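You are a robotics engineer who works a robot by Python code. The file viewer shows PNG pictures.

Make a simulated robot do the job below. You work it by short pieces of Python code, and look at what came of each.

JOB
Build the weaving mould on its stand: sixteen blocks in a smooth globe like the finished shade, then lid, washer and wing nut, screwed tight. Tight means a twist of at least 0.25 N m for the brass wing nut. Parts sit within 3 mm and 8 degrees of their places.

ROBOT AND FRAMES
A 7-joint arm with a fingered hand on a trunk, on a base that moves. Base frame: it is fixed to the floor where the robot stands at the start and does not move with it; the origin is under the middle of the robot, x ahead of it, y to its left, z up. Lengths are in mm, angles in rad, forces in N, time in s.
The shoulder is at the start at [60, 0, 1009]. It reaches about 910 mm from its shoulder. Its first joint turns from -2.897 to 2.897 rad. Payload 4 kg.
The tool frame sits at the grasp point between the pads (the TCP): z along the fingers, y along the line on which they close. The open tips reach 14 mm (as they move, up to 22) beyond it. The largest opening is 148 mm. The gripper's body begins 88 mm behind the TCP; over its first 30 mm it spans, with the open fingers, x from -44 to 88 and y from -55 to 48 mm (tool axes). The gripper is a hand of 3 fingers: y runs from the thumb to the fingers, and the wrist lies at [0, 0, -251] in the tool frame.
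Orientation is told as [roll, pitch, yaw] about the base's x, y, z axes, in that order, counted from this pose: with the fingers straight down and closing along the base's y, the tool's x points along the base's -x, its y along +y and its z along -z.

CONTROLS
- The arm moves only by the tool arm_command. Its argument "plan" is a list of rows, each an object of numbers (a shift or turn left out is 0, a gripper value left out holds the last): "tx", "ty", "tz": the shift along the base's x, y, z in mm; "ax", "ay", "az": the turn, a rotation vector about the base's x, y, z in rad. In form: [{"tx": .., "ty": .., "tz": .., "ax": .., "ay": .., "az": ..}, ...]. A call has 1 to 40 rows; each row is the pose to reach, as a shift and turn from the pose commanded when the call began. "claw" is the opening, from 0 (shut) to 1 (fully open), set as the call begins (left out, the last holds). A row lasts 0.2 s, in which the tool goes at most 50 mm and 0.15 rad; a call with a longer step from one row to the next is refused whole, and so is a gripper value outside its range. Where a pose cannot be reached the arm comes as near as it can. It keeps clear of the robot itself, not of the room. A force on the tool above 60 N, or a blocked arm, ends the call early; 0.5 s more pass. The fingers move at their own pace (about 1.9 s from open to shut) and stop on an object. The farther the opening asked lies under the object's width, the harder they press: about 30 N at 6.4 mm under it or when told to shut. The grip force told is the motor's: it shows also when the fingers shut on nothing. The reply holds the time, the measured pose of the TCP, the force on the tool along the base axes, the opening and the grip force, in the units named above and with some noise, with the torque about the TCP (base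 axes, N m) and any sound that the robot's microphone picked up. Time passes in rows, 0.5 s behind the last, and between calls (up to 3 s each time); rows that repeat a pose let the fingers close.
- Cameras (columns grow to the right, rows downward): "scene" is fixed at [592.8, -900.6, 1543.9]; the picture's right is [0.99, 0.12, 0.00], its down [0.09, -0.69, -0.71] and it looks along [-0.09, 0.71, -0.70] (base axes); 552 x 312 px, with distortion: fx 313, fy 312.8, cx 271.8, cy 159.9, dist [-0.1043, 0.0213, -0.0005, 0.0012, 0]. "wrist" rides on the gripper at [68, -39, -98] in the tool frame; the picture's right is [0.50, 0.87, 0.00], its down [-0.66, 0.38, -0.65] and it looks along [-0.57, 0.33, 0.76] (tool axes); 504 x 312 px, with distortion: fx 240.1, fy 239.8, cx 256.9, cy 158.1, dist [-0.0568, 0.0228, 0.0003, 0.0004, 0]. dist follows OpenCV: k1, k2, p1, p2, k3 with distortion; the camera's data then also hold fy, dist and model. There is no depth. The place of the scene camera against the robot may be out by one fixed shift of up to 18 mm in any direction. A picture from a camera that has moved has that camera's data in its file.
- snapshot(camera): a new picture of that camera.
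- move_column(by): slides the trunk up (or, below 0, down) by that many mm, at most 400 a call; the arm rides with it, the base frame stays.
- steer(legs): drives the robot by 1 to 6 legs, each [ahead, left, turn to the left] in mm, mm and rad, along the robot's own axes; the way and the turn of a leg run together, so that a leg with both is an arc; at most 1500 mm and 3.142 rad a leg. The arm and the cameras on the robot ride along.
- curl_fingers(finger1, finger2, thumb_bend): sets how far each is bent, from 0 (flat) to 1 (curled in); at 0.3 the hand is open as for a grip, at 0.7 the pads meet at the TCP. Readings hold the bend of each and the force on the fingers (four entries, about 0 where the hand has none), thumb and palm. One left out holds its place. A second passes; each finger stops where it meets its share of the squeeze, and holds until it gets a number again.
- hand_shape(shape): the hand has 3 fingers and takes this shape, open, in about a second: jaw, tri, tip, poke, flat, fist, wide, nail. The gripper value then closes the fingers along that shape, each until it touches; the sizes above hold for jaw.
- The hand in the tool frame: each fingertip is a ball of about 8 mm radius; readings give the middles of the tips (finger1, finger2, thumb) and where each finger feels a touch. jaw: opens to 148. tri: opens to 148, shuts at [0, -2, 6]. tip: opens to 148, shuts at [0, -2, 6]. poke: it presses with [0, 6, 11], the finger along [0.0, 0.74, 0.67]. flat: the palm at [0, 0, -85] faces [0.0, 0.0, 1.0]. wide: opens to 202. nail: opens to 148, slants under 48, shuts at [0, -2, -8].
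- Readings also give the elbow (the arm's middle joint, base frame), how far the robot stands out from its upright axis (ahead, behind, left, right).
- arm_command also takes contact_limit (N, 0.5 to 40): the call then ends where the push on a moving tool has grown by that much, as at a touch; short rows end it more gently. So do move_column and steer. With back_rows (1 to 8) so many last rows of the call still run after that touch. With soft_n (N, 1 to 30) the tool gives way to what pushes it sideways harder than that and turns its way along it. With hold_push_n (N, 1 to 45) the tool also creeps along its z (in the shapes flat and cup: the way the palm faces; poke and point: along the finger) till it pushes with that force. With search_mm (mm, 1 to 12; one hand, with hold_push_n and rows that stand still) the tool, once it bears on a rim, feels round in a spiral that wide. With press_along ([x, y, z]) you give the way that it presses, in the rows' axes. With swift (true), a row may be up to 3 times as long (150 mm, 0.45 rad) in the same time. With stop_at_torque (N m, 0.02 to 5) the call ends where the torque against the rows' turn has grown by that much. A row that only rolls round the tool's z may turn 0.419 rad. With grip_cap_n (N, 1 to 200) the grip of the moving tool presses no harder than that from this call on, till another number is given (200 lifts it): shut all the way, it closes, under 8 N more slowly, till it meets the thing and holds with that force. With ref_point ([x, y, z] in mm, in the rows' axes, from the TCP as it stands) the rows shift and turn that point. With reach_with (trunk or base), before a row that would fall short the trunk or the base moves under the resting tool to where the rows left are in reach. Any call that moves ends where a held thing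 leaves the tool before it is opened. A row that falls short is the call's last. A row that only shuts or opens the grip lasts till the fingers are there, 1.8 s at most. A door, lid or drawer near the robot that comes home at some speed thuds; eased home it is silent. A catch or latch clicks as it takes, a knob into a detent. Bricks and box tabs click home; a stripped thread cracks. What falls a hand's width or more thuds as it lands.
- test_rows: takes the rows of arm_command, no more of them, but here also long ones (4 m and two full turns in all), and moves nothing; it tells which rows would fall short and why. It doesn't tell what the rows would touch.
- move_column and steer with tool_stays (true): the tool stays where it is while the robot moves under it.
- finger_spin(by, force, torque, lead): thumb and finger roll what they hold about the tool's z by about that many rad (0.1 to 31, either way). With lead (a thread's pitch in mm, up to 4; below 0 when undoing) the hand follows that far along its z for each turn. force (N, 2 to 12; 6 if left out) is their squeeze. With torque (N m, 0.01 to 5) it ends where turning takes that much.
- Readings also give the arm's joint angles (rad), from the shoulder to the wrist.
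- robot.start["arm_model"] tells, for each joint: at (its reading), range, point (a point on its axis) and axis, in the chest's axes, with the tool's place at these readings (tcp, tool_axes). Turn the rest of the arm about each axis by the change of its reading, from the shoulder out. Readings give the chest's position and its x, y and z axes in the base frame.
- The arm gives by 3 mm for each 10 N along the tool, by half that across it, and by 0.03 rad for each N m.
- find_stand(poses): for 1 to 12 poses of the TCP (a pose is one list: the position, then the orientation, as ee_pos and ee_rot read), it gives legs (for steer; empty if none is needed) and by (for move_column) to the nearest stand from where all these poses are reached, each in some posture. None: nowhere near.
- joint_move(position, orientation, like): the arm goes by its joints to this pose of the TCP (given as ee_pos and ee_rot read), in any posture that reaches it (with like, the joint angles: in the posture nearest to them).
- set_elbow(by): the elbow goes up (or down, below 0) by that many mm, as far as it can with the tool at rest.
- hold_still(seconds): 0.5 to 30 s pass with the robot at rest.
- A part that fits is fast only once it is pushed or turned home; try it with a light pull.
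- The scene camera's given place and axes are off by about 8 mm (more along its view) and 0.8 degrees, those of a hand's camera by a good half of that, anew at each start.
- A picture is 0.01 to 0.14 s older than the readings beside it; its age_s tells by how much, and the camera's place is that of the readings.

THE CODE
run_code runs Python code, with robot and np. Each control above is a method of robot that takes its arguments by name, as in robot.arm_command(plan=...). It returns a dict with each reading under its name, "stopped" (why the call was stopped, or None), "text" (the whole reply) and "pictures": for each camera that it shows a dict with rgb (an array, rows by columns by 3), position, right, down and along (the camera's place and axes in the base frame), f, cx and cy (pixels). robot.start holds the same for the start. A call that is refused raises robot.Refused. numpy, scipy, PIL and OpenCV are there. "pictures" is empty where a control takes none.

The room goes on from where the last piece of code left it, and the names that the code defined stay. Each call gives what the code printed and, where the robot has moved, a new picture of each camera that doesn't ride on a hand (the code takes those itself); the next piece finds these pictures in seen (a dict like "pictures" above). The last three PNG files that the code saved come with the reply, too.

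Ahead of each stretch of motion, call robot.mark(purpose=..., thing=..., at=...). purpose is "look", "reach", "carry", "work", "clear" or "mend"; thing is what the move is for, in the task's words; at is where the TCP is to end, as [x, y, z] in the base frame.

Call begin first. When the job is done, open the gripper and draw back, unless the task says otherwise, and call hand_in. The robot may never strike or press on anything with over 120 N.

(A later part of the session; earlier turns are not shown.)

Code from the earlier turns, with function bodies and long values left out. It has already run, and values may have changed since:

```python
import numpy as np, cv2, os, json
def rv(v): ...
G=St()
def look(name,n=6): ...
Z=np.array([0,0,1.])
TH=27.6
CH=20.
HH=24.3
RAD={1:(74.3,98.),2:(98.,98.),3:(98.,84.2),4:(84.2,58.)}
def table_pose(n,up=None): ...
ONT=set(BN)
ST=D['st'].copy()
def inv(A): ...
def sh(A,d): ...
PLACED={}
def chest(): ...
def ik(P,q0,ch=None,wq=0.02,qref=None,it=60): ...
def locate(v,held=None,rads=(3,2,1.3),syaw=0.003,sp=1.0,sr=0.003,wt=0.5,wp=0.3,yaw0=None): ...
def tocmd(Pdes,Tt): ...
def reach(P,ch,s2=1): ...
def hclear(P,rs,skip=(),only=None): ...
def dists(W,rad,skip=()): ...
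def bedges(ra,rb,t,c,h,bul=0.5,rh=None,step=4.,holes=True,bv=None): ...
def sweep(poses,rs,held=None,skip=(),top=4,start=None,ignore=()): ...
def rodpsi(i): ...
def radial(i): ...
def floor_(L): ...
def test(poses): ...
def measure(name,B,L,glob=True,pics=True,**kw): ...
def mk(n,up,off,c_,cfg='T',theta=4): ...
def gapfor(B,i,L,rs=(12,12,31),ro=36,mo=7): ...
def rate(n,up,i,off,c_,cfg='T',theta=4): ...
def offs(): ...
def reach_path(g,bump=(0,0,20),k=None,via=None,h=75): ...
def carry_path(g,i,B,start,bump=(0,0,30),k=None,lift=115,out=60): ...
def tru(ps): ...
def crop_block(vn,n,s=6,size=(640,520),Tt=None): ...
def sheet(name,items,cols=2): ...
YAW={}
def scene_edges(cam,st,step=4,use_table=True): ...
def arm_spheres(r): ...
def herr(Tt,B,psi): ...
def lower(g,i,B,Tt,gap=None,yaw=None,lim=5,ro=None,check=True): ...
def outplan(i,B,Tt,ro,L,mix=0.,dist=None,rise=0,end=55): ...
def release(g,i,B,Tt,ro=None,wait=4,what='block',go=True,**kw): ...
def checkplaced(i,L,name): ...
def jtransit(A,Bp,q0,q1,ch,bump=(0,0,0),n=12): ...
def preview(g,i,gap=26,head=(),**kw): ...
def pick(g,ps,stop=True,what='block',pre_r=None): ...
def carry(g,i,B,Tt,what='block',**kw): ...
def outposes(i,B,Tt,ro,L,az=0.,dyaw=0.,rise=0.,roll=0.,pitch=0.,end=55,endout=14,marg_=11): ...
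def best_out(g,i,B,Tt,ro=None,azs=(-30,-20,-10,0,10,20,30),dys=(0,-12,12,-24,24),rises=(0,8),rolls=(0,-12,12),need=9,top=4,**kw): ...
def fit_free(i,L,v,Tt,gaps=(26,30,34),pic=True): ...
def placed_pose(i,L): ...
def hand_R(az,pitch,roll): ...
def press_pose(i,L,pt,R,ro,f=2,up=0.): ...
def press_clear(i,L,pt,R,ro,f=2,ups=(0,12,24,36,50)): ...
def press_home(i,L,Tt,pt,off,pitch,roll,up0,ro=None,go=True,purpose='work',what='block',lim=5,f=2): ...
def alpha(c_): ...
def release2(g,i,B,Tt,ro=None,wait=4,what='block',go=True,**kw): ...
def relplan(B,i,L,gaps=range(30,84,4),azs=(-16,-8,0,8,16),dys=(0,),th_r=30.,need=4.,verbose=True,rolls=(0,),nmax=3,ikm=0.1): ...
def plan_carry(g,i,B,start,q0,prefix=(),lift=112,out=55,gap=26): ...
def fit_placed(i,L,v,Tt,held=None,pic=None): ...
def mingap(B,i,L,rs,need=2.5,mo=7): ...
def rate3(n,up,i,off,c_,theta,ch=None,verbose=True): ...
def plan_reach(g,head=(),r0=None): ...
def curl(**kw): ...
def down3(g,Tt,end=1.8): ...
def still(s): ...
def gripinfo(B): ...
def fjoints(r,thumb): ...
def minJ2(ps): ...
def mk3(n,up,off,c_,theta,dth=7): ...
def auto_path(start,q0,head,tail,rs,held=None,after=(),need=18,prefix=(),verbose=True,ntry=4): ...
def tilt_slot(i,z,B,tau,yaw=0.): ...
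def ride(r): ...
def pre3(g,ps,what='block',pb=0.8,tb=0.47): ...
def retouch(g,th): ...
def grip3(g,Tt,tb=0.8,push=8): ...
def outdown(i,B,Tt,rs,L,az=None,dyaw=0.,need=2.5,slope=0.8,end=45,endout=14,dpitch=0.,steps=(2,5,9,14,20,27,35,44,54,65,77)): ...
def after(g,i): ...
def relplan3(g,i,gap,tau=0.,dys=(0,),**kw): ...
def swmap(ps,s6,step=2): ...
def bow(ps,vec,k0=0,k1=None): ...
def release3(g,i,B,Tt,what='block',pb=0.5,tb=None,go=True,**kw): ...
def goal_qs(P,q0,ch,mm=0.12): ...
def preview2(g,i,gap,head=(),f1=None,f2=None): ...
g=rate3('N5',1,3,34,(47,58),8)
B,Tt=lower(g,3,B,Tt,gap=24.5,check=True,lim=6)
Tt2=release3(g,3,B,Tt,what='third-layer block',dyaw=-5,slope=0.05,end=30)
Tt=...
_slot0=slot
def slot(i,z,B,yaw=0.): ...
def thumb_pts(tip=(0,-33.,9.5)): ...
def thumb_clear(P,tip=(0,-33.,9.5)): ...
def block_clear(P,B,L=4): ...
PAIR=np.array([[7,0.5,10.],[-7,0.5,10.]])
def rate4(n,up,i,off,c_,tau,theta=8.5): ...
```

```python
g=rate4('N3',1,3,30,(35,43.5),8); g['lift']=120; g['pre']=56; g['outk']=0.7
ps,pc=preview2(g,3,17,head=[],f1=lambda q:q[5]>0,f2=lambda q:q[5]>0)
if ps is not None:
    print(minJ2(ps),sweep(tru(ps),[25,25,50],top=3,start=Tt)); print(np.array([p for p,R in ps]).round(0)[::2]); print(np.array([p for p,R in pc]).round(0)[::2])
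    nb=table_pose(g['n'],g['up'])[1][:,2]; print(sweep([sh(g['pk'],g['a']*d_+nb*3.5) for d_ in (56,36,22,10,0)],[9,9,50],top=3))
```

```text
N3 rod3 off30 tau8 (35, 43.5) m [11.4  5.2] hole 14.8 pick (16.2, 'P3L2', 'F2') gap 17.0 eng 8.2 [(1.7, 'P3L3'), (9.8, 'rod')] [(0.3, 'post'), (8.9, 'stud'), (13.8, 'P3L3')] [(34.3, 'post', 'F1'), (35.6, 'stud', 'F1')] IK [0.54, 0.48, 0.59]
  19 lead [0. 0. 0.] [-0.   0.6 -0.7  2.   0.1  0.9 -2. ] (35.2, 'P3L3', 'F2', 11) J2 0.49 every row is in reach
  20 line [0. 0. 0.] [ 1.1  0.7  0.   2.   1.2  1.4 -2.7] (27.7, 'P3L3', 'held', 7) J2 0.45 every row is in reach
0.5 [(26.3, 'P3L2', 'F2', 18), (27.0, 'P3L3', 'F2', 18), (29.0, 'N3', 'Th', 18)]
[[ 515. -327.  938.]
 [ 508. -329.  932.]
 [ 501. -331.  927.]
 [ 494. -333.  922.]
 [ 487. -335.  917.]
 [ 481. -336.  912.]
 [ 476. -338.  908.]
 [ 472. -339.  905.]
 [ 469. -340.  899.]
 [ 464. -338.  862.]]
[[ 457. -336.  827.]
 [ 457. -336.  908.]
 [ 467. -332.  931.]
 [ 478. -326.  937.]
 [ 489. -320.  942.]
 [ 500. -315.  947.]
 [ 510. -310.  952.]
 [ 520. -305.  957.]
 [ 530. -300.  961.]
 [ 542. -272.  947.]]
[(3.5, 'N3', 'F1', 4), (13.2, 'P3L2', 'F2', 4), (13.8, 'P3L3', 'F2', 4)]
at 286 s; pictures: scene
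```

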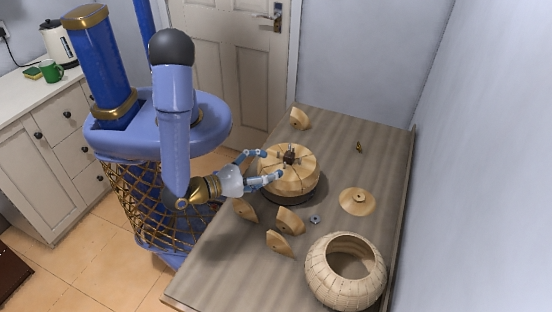

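```python
Tt=pre3(g,ps,'top-layer block',pb=0.7)
if Tt is not None:
    retouch(g,12); t=test([tocmd(g['pk'],Tt)]); print(t)
    if 'every row' in t: B,Tt=grip3(g,Tt,push=4)
```

```text
time_s=287.1; stopped=None; ee_pos=[514.9, -326.2, 940.5]; ee_rot=[1.426, 0.0, -0.926]; wrist_force=[-0.5, 0.6, -0.3]; moment=[-0.02, 0.0, -0.02]; width=45.9; grip_force=0.1; fingertips=[[15.3, 9.0, 7.8], [-13.6, 8.8, 7.3], [-0.1, -49.9, 5.5]]; finger forces=[0.0, 0.0, 0.0, 0.0, 0.0, 0.1]; joint angles=[1.025, 0.881, -0.227, 2.0, 1.344, 1.658, -2.916]
bend [0.64, 0.64, 0.47] touch None
time_s=291.3; stopped=None; ee_pos=[463.3, -336.0, 862.6]; ee_rot=[-0.21, 0.261, -0.282]; wrist_force=[0.1, -0.7, -1.1]; moment=[0.0, 0.01, -0.02]; width=40.6; grip_force=0.0; fingertips=[[7.4, 3.6, 5.7], [-6.9, 4.0, 5.7], [0.0, -50.6, 5.8]]; finger forces=[0.0, 0.0, 0.0, 0.0, 0.1, 0.1]; joint angles=[-0.012, 0.67, -0.661, 2.009, 0.166, 0.775, -2.021]
bend [0.69, 0.7, 0.47]
pre {'n': 330, 'nst': 0, 'med': 0.15, 'd': array([-0.1 , -0.7 ,  0.45]), 'mrad': array([1.1, 1.7, 1. ]), 'yaw': -0.0, 'sd': array([0.12, 0.07, 0.24, 0.17])} cmd-true [ 0.9 -1.4 -1.1]
rt 37.1 tips in block [[41.8, 26.9, 34.2], [38.0, 40.7, 34.6], [50.7, 36.9, -18.8]]
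every row is in reach
time_s=292.8; stopped=None; ee_pos=[455.8, -336.2, 807.7]; ee_rot=[-0.21, 0.261, -0.282]; wrist_force=[0.6, 0.3, 0.3]; moment=[0.01, -0.01, 0.01]; width=40.6; grip_force=0.2; fingertips=[[7.4, 3.6, 5.7], [-6.9, 4.0, 5.7], [0.0, -50.6, 5.8]]; finger forces=[0.0, 0.1, 0.0, 0.0, 0.0, 0.0]; joint angles=[0.04, 0.791, -0.597, 2.03, 0.244, 0.637, -2.058]
bend [0.69, 0.7, 0.47] touch None
time_s=294.0; stopped=None; ee_pos=[454.9, -336.3, 809.2]; ee_rot=[-0.212, 0.259, -0.282]; wrist_force=[0.2, -0.8, 1.9]; moment=[-0.02, -0.02, 0.02]; width=24.2; grip_force=16.0; fingertips=[[7.9, 7.6, 6.9], [-6.7, 8.3, 7.9], [-0.1, -32.1, 8.1]]; finger forces=[7.8, 8.3, 0.0, 0.0, 15.7, 0.0]; joint angles=[0.037, 0.789, -0.599, 2.03, 0.244, 0.637, -2.056]
bend [0.69, 0.69, 0.61] touch [[7.3, 2.4, 7.0], [-7.3, 3.1, 12.2], [0.0, -26.9, 7.6]]
hand {'sc': [215, 215, 215], 'd': array([-0.6,  0.3,  0.7]), 'rot': array([ 0.9, -1.5, -0.2])} {'n': [105, 100], 'med': [0.13, 0.29], 'soff': array([-0.01, -0.03]), 'd': array([ 0.,  0., -0.]), 'sdhole': array([0.67, 0.18, 0.28]), 'sdrot': array([0.17, 0.35, 0.22]), 'tilt': 10.3, 'tp': array([0.8, 0.5, 0.7])}
locate {'n': 145, 'nst': 2, 'med': 0.35, 'd': array([ 0.16, -0.31, -0.03]), 'mrad': array([-0.2,  2.4, -0.5]), 'yaw': -0.0, 'sd': array([0.23, 0.19, 0.29, 0.17])} cmd-true [ 1.4 -0.  -1.8]
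vs table [0.5 0.4 1.5] [ 0.8 -1.7 -0.2]
tips in block [[41.1, 25.9, 34.4], [36.2, 39.7, 34.8], [44.8, 34.9, -4.9]] tilt 10.3
at 294 s; pictures: scene, a.png, b.png
```

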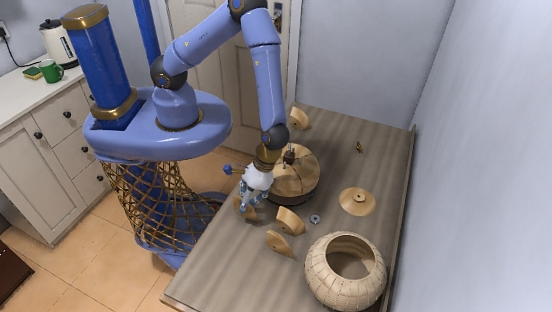

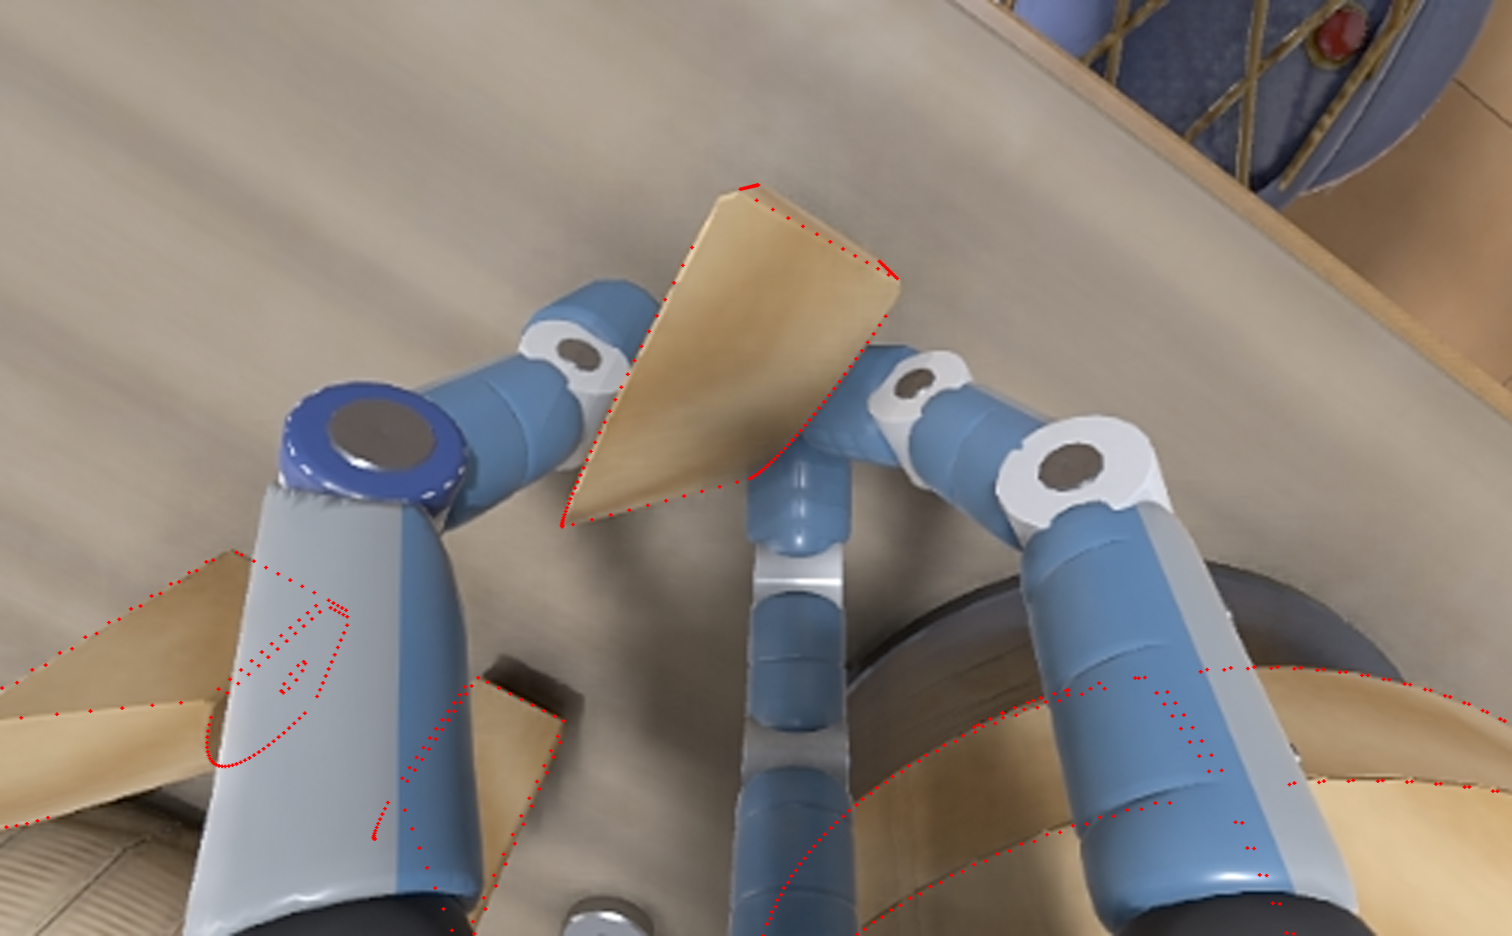

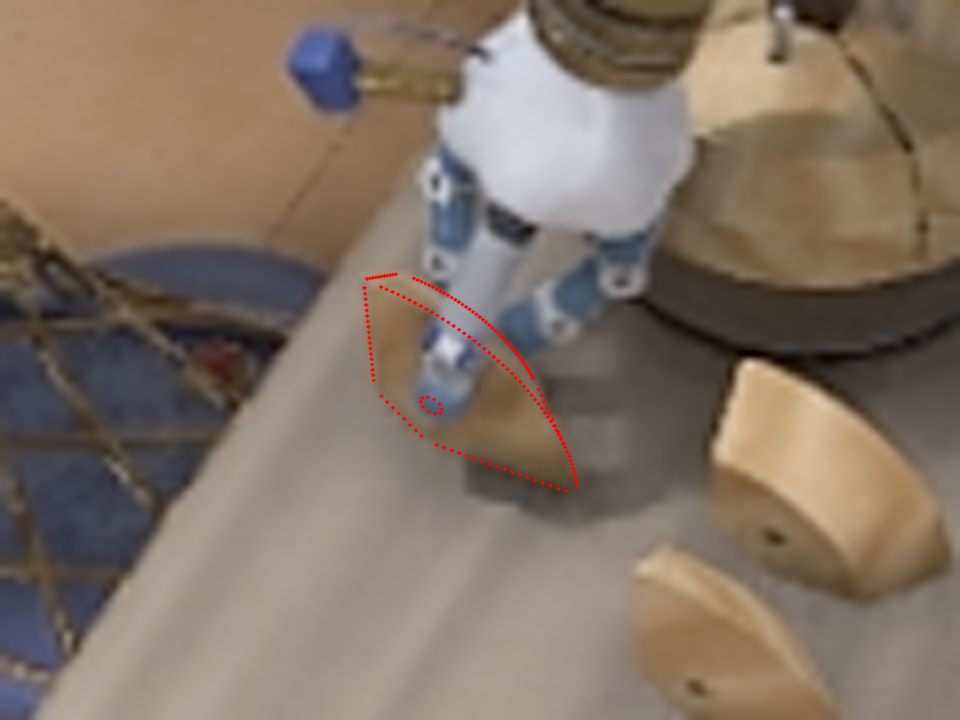

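```python
v=look('chk',1); r=v['r']; print(r['time_s'],r['ee_pos'],r['fingertips'],r['finger forces'],g['n'],G.tau,sorted(ONT))
if g['n']=='N3' and r['finger forces'][4]>10 and np.linalg.norm(np.array(r['ee_pos'])-[455,-336,809])<6:
    G.qf=lambda q:q[5]>0
    B,Tt=carry(g,3,B,Tt,what='top-layer block',gap=17); G.qf=None; gripinfo(B); print(G.r['bend'],G.r.get('touch'))
```

```text
294.0 [454.9, -336.3, 809.2] [[7.9, 7.6, 6.9], [-6.7, 8.3, 7.9], [-0.1, -32.1, 8.1]] [7.8, 8.3, 0.0, 0.0, 15.7, 0.0] N3 8 ['F2', 'F3', 'N6']
  20 line [0. 0. 0.] [ 1.1  0.7  0.   2.   1.2  1.4 -2.7] (27.7, 'P3L3', 'held', 7) J2 0.45 every row is in reach
[(8.7, 'post', 'held', 18), (9.0, 'stud', 'held', 18), (14.6, 'rod', 'Th', 18)]
time_s=298.6; stopped=None; ee_pos=[543.0, -260.9, 940.2]; ee_rot=[1.251, 0.011, -0.801]; wrist_force=[-0.4, -0.2, -0.4]; moment=[0.01, -0.01, 0.0]; width=23.8; grip_force=16.9; fingertips=[[7.4, 6.3, 6.0], [-7.1, 6.3, 5.3], [-0.4, -33.0, 9.1]]; finger forces=[8.9, 8.4, 0.1, 0.1, 16.1, 0.0]; joint angles=[0.796, 0.745, -0.279, 2.11, 1.344, 1.499, -2.869]
hand {'sc': [257, 256, 256], 'd': array([-0.2, -0.1, -1.3]), 'rot': array([-0.1, -1.3,  1.2])} {'n': [124, 79], 'med': [0.1, 0.09], 'soff': array([-0.06, -0.06]), 'd': array([-0.1,  0. ,  0. ]), 'sdhole': array([0.36, 0.07, 0.16]), 'sdrot': array([0.11, 0.21, 0.1 ]), 'tilt': 9.1, 'tp': array([0.2, 0.6, 1.2])}
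locate {'n': 139, 'nst': 38, 'med': 0.33, 'd': array([-0.22,  0.38, -1.34]), 'mrad': array([-2.9, -1.8,  1.6]), 'yaw': 0.01, 'sd': array([0.33, 0.22, 0.15, 0.15])} cmd-true [1.8 0.2 0.1]
hole (array([  1.38,  -0.13, 905.7 ]), array([ 1.96, -9.05,  1.2 ]))
tips in block [[42.6, 26.6, 34.5], [39.8, 40.9, 34.6], [43.8, 35.0, -4.8]] tilt 9.1
[0.69, 0.69, 0.6] [[6.5, 0.7, 7.9], [-5.5, 1.4, 10.1], [0.5, -27.6, 7.8]]
at 299 s; pictures: scene, a.png, b.png
```

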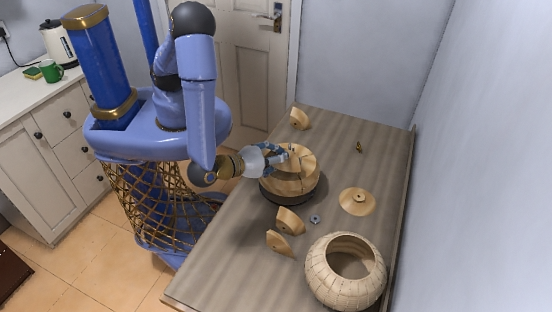

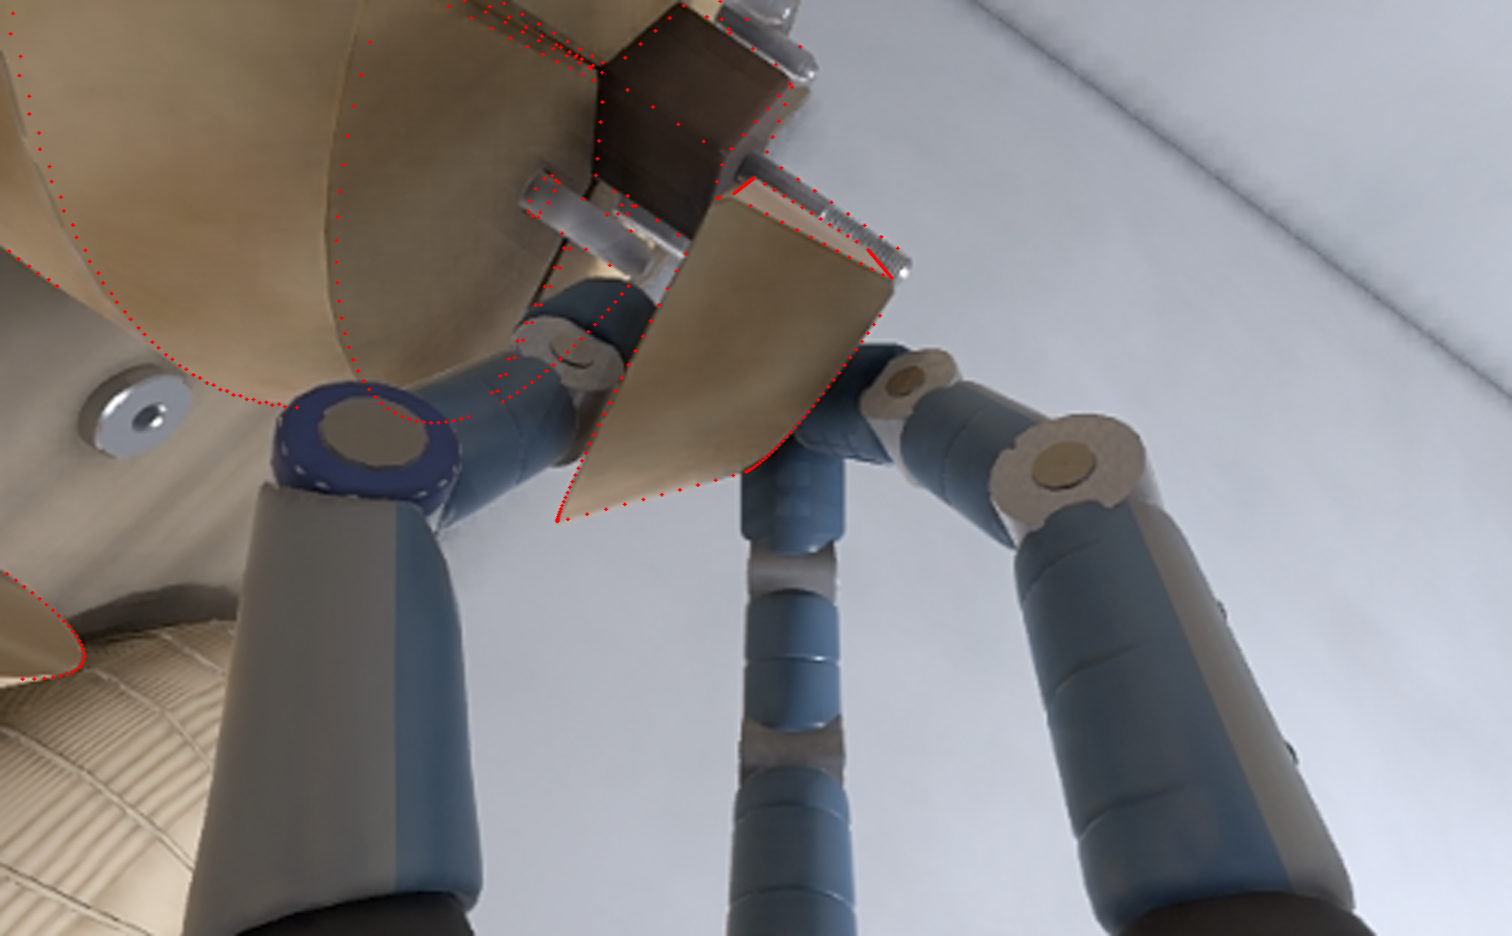

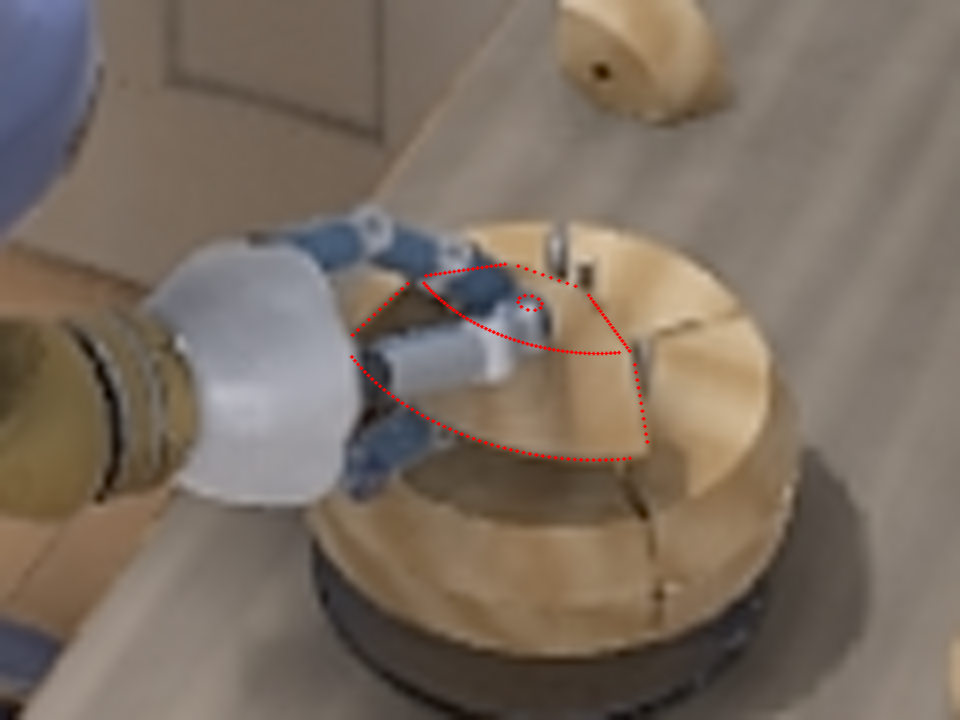

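```python
import inspect
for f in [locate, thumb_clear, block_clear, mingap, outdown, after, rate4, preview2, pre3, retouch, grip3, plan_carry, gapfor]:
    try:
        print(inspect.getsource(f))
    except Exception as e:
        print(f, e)
B,Tt=measure('h2N3',B,4); print(herr(Tt,B,rodpsi(3)))
```

```text
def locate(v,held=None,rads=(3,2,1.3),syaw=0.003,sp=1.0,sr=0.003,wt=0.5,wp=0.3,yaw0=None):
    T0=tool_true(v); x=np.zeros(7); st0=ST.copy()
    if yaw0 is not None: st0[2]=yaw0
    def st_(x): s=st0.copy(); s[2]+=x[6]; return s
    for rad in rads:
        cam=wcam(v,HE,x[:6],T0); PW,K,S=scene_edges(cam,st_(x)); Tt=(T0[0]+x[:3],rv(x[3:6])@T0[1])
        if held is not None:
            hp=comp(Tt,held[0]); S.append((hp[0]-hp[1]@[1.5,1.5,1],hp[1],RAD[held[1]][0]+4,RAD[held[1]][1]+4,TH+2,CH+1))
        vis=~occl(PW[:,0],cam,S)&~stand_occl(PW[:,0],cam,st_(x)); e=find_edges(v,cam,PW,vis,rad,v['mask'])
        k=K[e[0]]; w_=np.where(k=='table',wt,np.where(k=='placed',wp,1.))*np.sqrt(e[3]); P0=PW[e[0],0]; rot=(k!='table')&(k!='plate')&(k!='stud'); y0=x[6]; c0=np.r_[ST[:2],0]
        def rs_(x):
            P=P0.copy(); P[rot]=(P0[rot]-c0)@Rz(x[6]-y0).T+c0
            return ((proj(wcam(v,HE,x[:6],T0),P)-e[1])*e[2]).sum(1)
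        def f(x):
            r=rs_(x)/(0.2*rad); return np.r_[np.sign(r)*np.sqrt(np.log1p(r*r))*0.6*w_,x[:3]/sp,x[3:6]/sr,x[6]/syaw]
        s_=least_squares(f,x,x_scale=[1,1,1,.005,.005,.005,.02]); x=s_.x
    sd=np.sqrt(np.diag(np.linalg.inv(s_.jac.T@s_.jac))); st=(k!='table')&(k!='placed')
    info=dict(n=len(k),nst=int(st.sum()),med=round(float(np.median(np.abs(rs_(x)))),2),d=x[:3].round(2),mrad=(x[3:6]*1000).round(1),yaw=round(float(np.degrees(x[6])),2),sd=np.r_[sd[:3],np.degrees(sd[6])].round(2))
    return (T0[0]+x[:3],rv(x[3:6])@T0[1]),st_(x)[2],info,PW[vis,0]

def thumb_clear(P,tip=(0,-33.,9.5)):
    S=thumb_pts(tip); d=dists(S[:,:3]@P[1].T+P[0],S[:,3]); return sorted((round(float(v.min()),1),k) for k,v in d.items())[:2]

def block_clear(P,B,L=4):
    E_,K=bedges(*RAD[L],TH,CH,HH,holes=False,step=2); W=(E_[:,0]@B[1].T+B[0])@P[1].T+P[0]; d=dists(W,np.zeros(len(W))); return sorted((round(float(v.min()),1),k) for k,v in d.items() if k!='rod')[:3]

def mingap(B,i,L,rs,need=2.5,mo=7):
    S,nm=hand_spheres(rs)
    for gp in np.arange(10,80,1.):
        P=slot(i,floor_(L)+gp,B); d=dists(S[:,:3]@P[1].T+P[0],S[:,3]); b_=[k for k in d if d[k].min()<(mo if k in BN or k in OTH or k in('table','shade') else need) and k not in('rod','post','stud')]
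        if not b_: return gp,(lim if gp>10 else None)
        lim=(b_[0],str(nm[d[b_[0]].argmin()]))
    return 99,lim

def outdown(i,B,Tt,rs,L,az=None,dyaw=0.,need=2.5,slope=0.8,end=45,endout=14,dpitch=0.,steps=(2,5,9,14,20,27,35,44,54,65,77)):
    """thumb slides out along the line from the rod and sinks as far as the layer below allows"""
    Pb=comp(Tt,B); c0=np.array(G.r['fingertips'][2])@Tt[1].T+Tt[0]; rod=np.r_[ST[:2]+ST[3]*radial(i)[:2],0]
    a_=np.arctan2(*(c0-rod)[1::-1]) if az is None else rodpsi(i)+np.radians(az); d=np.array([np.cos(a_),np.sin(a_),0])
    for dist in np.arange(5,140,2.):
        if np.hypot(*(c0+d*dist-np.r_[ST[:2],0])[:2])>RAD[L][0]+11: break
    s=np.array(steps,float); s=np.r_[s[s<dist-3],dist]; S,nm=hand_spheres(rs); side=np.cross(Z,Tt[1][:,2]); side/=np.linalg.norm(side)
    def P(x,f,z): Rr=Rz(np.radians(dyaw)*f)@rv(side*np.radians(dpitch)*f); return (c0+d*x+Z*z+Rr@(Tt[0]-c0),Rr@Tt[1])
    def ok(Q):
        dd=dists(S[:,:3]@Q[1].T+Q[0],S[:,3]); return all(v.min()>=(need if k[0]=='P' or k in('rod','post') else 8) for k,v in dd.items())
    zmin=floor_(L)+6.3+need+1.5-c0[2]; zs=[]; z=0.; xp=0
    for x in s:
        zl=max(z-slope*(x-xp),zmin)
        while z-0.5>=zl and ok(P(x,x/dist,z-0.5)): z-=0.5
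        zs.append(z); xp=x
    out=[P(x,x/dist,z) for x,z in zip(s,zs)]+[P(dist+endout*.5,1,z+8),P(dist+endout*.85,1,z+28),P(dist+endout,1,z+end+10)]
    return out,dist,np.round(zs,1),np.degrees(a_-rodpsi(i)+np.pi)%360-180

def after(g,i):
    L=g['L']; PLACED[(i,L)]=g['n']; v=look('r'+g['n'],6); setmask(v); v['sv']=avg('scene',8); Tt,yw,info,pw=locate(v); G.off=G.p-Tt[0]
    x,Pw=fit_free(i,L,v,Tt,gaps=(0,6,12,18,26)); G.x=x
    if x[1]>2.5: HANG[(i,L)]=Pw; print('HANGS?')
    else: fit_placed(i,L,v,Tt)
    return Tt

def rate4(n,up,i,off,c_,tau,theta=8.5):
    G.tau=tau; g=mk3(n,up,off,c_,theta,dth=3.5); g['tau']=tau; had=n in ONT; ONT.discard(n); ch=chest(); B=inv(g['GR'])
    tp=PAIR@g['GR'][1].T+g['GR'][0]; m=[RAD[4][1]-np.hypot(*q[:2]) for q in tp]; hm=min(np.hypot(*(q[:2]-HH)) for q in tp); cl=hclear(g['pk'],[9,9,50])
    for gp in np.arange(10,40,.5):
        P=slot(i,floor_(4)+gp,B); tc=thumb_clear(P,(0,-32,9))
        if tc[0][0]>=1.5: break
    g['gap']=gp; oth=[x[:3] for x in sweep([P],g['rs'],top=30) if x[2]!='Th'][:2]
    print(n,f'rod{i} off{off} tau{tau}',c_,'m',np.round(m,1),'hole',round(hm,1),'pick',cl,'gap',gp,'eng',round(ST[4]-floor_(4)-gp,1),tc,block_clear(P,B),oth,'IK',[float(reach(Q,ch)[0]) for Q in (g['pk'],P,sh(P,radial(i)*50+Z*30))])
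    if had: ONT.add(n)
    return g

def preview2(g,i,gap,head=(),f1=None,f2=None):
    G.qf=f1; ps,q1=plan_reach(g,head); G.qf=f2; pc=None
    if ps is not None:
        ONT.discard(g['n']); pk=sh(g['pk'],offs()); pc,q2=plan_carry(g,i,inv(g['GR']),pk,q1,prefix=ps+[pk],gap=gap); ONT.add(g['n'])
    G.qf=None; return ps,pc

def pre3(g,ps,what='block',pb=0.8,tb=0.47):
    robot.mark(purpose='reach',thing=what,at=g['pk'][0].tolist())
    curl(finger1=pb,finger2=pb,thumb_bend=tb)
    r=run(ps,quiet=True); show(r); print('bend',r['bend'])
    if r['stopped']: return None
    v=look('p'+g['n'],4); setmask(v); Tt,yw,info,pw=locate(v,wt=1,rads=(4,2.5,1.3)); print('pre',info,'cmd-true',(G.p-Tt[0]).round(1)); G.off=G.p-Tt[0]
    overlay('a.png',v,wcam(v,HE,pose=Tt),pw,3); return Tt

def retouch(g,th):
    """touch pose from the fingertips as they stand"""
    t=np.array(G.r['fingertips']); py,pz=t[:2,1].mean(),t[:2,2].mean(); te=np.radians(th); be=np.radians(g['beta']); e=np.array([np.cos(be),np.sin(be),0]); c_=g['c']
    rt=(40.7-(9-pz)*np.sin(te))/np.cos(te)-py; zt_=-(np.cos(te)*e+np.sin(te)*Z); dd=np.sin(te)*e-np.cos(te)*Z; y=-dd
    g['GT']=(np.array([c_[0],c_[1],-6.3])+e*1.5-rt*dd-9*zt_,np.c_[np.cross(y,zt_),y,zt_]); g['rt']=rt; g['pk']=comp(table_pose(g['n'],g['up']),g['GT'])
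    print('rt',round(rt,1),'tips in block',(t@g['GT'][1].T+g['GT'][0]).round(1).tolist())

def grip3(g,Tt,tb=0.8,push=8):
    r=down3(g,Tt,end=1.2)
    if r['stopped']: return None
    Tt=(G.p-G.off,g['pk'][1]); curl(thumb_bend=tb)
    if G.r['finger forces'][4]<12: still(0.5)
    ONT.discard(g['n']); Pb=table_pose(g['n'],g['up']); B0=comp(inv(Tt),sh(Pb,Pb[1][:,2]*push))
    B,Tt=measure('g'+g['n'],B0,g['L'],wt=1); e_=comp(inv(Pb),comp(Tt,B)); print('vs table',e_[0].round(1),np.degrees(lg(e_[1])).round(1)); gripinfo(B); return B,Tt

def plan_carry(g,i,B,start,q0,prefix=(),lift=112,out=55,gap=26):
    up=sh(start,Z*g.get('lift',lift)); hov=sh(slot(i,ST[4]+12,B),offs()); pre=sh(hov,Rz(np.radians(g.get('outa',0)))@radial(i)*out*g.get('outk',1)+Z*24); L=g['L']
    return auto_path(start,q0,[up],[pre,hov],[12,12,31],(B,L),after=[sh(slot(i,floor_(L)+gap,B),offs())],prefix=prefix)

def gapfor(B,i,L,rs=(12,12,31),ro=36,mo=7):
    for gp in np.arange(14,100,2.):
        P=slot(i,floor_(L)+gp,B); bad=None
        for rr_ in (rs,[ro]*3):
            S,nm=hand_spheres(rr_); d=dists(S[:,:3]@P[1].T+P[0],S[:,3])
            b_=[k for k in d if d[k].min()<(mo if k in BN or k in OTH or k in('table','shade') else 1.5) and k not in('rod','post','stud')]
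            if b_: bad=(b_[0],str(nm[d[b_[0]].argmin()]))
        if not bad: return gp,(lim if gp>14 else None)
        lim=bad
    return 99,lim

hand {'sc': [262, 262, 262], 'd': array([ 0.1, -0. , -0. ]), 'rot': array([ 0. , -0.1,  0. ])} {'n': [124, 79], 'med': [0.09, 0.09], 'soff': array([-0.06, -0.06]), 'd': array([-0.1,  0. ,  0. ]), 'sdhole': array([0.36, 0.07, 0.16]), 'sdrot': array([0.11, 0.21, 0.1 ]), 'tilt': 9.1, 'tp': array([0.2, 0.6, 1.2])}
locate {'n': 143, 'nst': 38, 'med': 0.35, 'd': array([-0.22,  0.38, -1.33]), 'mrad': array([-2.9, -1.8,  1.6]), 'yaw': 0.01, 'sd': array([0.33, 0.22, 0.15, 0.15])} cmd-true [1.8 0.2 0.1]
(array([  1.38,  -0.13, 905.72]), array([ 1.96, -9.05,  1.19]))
at 299 s; pictures: a.png, b.png
```

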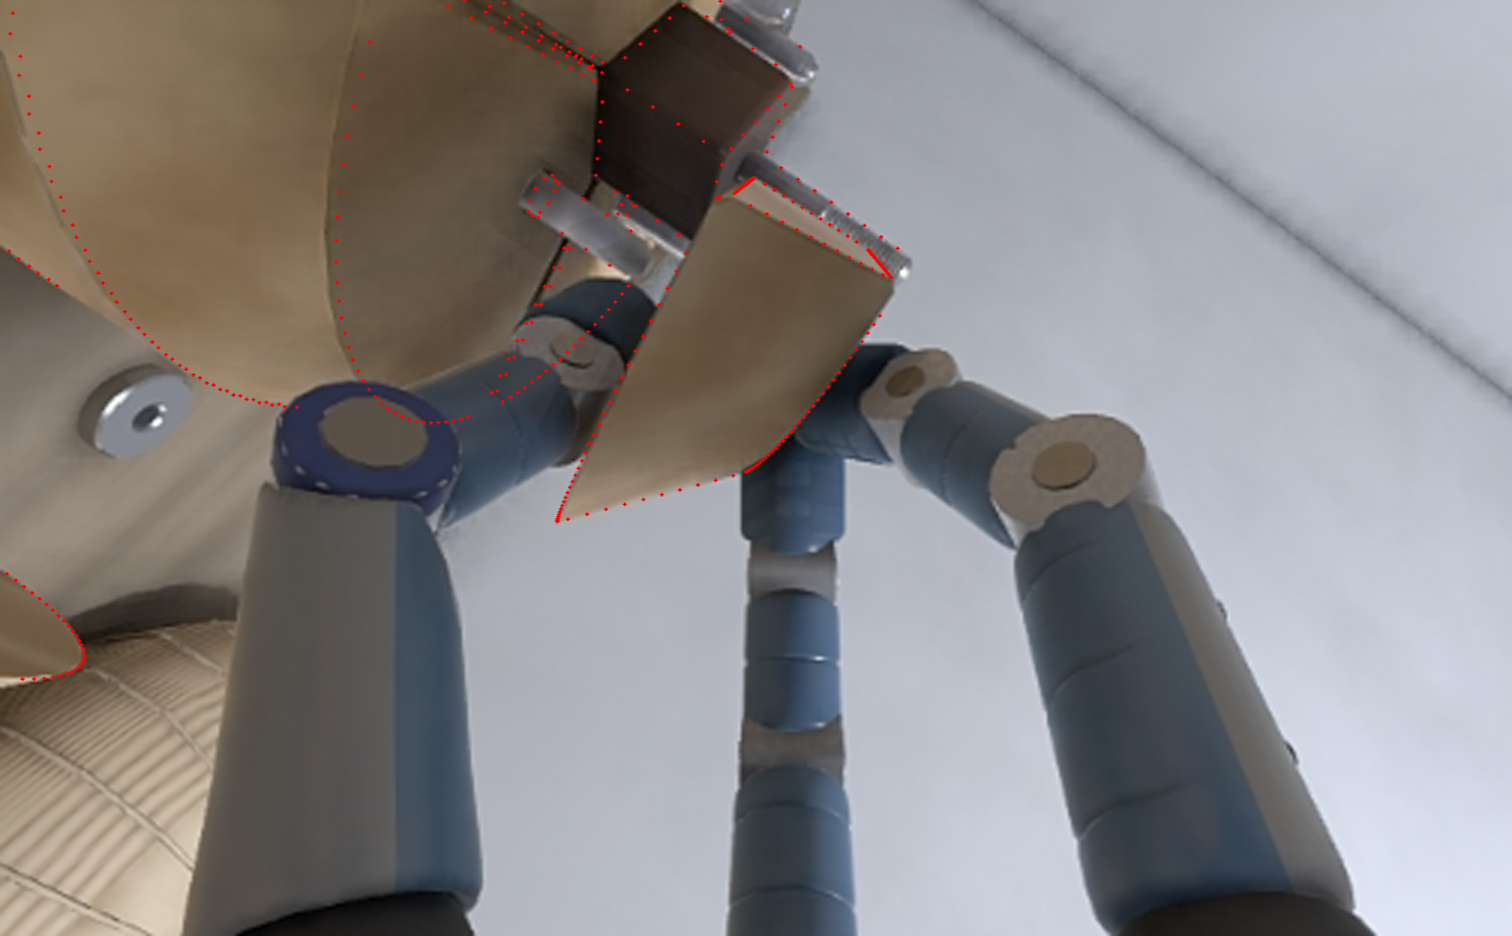

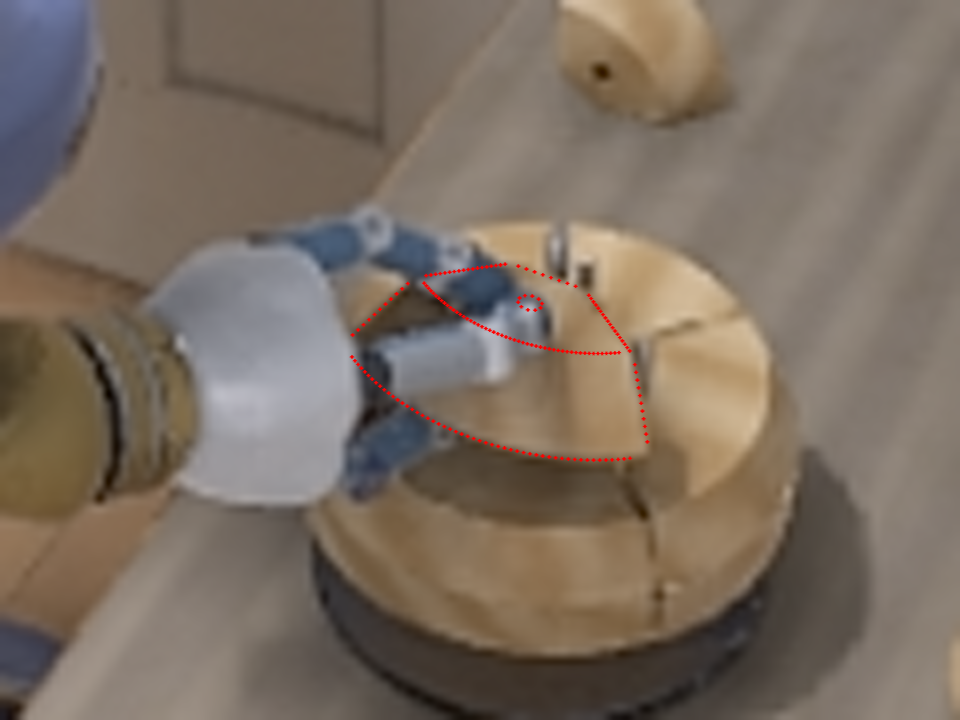

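```python
print(G.tau, G.r['fingertips'], G.r['finger forces'])
tip=G.r['fingertips'][2]
for gp in (14,15,16,17,18):
    P=slot(3,floor_(4)+gp,B); print(gp,thumb_clear(P,tip),block_clear(P,B))
print(YAW, PLACED)
```

```text
8 [[7.4, 6.3, 6.0], [-7.1, 6.3, 5.3], [-0.4, -33.0, 9.1]] [8.9, 8.4, 0.1, 0.1, 16.1, 0.0]
14 [(-0.6, 'P3L3'), (10.1, 'rod')] [(-0.1, 'post'), (8.9, 'stud'), (10.8, 'P3L3')]
15 [(0.4, 'P3L3'), (10.1, 'rod')] [(0.1, 'post'), (8.9, 'stud'), (11.8, 'P3L3')]
16 [(1.0, 'P3L3'), (10.1, 'rod')] [(0.1, 'post'), (8.9, 'stud'), (12.8, 'P3L3')]
17 [(1.8, 'P3L3'), (10.1, 'rod')] [(0.3, 'post'), (8.9, 'stud'), (13.8, 'P3L3')]
18 [(2.8, 'P3L3'), (10.1, 'rod')] [(0.5, 'post'), (8.9, 'stud'), (14.8, 'P3L3')]
{(0, 1): np.float64(0.005505721122994315), (2, 1): np.float64(-0.0024843801809521387), (3, 1): np.float64(0.013946329514072693), (1, 1): np.float64(0.009453773269534681), (1, 2): np.float64(0.003490658503988659), (2, 2): np.float64(0.013962634015954637), (0, 2): np.float64(-0.00040231983660890953), (3, 2): np.float64(-0.021958291680989263), (2, 3): np.float64(0.004369300195028624), (0, 3): np.float64(0.0022341555946126363), (1, 3): np.float64(-0.0005591527080304495), (3, 3): np.float64(0.008027643988450248)} {(2, 1): 'N4', (0, 1): 'N1', (3, 1): 'F1', (1, 1): 'F7', (1, 2): 'N7', (2, 2): 'F4', (0, 2): 'N0', (3, 2): 'F0', (2, 3): 'N2', (0, 3): 'F5', (1, 3): 'F6', (3, 3): 'N5'}
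at 299 s; pictures: none, as the robot has not moved
```

```python
robot.mark(purpose='carry',thing='top-layer block',at=tocmd(slot(3,floor_(4)+17,B),Tt)[0].tolist())
B,Tt=lower(g,3,B,Tt,gap=17,check=True,lim=4)
print(G.r['text'])
```

```text
gap 17 ('P3L3', 'Th') yaw 0.0 every row is in reach
time_s=300.1; stopped=None; ee_pos=[542.8, -260.6, 924.1]; ee_rot=[1.268, -0.004, -0.826]; wrist_force=[-0.3, 0.1, -1.1]; moment=[0.01, 0.01, -0.04]; width=23.9; grip_force=16.6; fingertips=[[7.4, 6.3, 6.0], [-7.1, 6.3, 5.3], [-0.4, -33.0, 9.1]]; finger forces=[9.1, 8.4, 0.0, 0.1, 16.0, 0.0]; joint angles=[0.798, 0.805, -0.281, 2.115, 1.389, 1.508, -2.939]
hand {'sc': None, 'd': array([ 0.3, -0.1, -0.1]), 'rot': array([-0. , -0.3,  0.1])} {'n': [134, 76], 'med': [0.07, 0.1], 'soff': array([ 0.01, -0.1 ]), 'd': array([-0.,  0.,  0.]), 'sdhole': array([0.32, 0.07, 0.15]), 'sdrot': array([0.11, 0.18, 0.09]), 'tilt': 8.8, 'tp': array([0.2, 0.3, 0.4])}
locate {'n': 154, 'nst': 33, 'med': 0.51, 'd': array([-0.05,  0.5 , -1.64]), 'mrad': array([-1.4, -0.4,  1.1]), 'yaw': -0.06, 'sd': array([0.27, 0.19, 0.14, 0.15])} cmd-true [ 1.7  0.3 -0.4]
hole (array([  0.82,   0.31, 889.23]), array([ 2.2 , -8.19, -0.08])) gap 17.3
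time_s: 300.1
ee_pos: [542.8, -260.6, 924.1]
ee_rot: [1.268, -0.004, -0.826]
wrist_force: [-0.3, 0.1, -1.1]
moment: [0.01, 0.01, -0.04]
width: 23.9
grip_force: 16.6
shape: fingers
bend: [0.69, 0.69, 0.6]
finger forces: [9.1, 8.4, 0.0, 0.1, 16.0, 0.0]
fingertips: [[7.4, 6.3, 6.0], [-7.1, 6.3, 5.3], [-0.4, -33.0, 9.1]]
touch: [[7.8, 0.6, 7.8], [-5.6, 1.1, 10.4], [-0.9, -28.5, 7.4]]
joint angles: [0.798, 0.805, -0.281, 2.115, 1.389, 1.508, -2.939]
elbow: [358.9, -293.6, 1297.0]
joints allow a turn about the tool's z of: [5.934, 0.0]
trunk travel left (down, up): [-523.0, 67.0]
robot x, y, heading: [118.2, -93.7, 0.002]
stands out: [450.0, 350.0, 321.0, 389.0]
chest position: [118.1, -98.0, 1087.8]
chest axes: [[1.0, 0.0011, -0.0001], [-0.0011, 1.0, 0.0], [0.0001, 0.0, 1.0]]
at 300 s; pictures: scene, a.png, b.png
```

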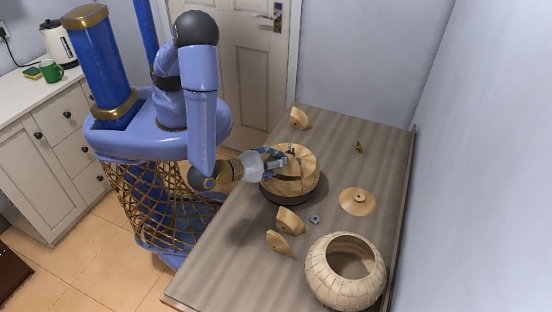

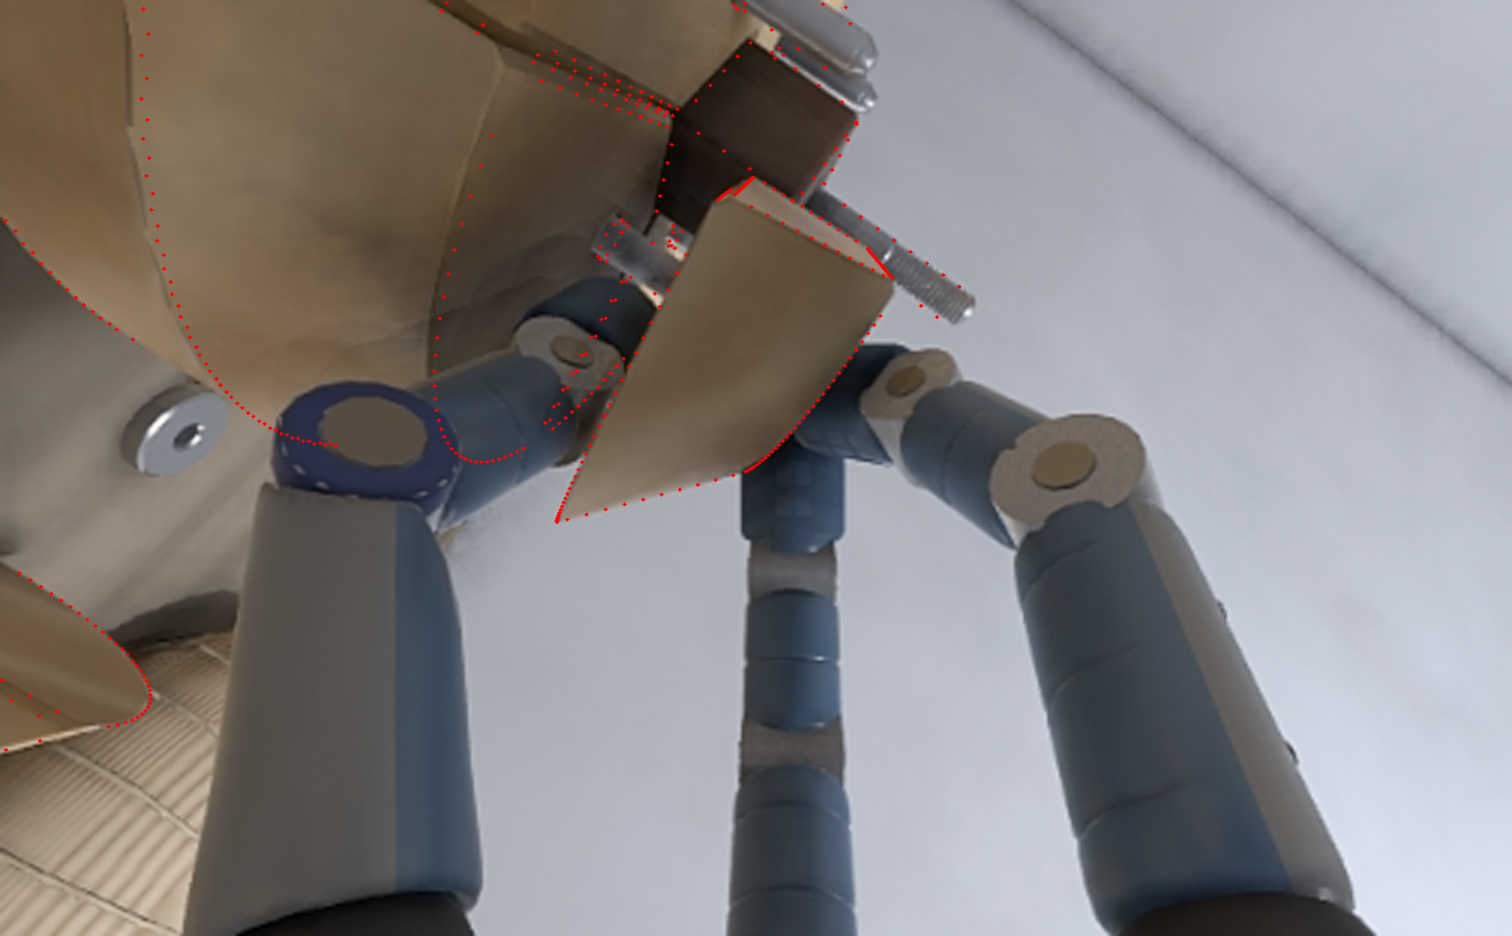

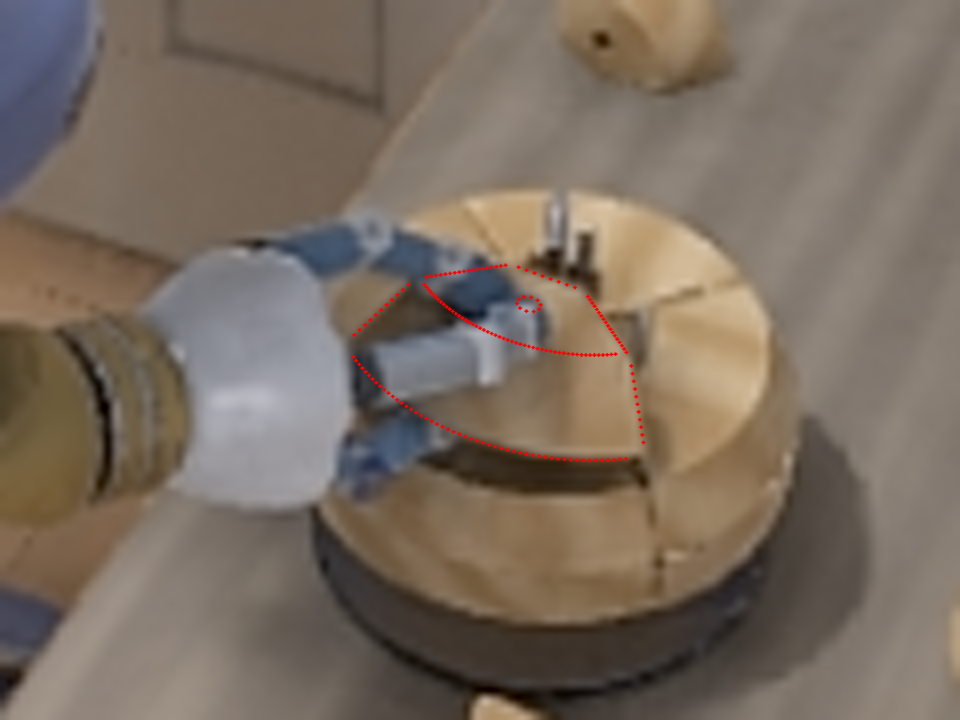

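```python
q0=np.array(G.r['joint angles'])
for dy in (-10,0,10,20):
  for dp in (0,):
    print('dy',dy); release3(g,3,B,Tt,go=False,dyaw=dy,slope=0.8,need=1.5,dpitch=dp)
    q=q0.copy()
    try:
        for P in G.outps: 
            res=ik(P,q); q=res[0] if isinstance(res,tuple) else res
        print(np.round(q,2))
    except Exception as e: print(e)
```

```text
dy -10
39.0 [-1.5 -2.5 -2.5 -4.  -5.  -6.  -6.  -6. ] -17 [(1.2, 'P3L3', 'Th', 1), (12.6, 'rod', 'Th', 0), (25.9, 'P3L2', 'Th', 1)] [(16.7, 'P3L3', 'Th', 0)] every row is in reach
NOT MOVED
[ 0.87  0.66 -0.36  2.19  1.4   1.54 -2.86]
dy 0
39.0 [-1.5 -2.5 -2.5 -4.  -5.  -6.  -6.  -6. ] -17 [(1.3, 'P3L3', 'Th', 1), (12.6, 'rod', 'Th', 0), (26.0, 'P3L2', 'Th', 1)] [(16.7, 'P3L3', 'Th', 0)] every row is in reach
NOT MOVED
[ 0.86  0.72 -0.35  2.04  1.27  1.62 -2.82]
dy 10
39.0 [-1.5 -2.5 -3.  -4.5 -5.  -6.  -6.  -6. ] -17 [(1.3, 'P3L3', 'Th', 1), (12.6, 'rod', 'Th', 0), (26.1, 'P3L2', 'Th', 1)] [(16.8, 'P3L3', 'Th', 0)] every row is in reach
NOT MOVED
[ 0.85  0.78 -0.34  1.89  1.15  1.7  -2.79]
dy 20
39.0 [-1.5 -2.5 -3.5 -4.5 -5.  -6.  -6.  -6. ] -17 [(1.3, 'P3L3', 'Th', 2), (12.6, 'rod', 'Th', 0), (26.1, 'P3L2', 'Th', 2)] [(16.9, 'P3L3', 'Th', 0)] every row is in reach
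NOT MOVED
[ 0.83  0.84 -0.32  1.74  1.05  1.78 -2.77]
at 300 s; pictures: scene
```

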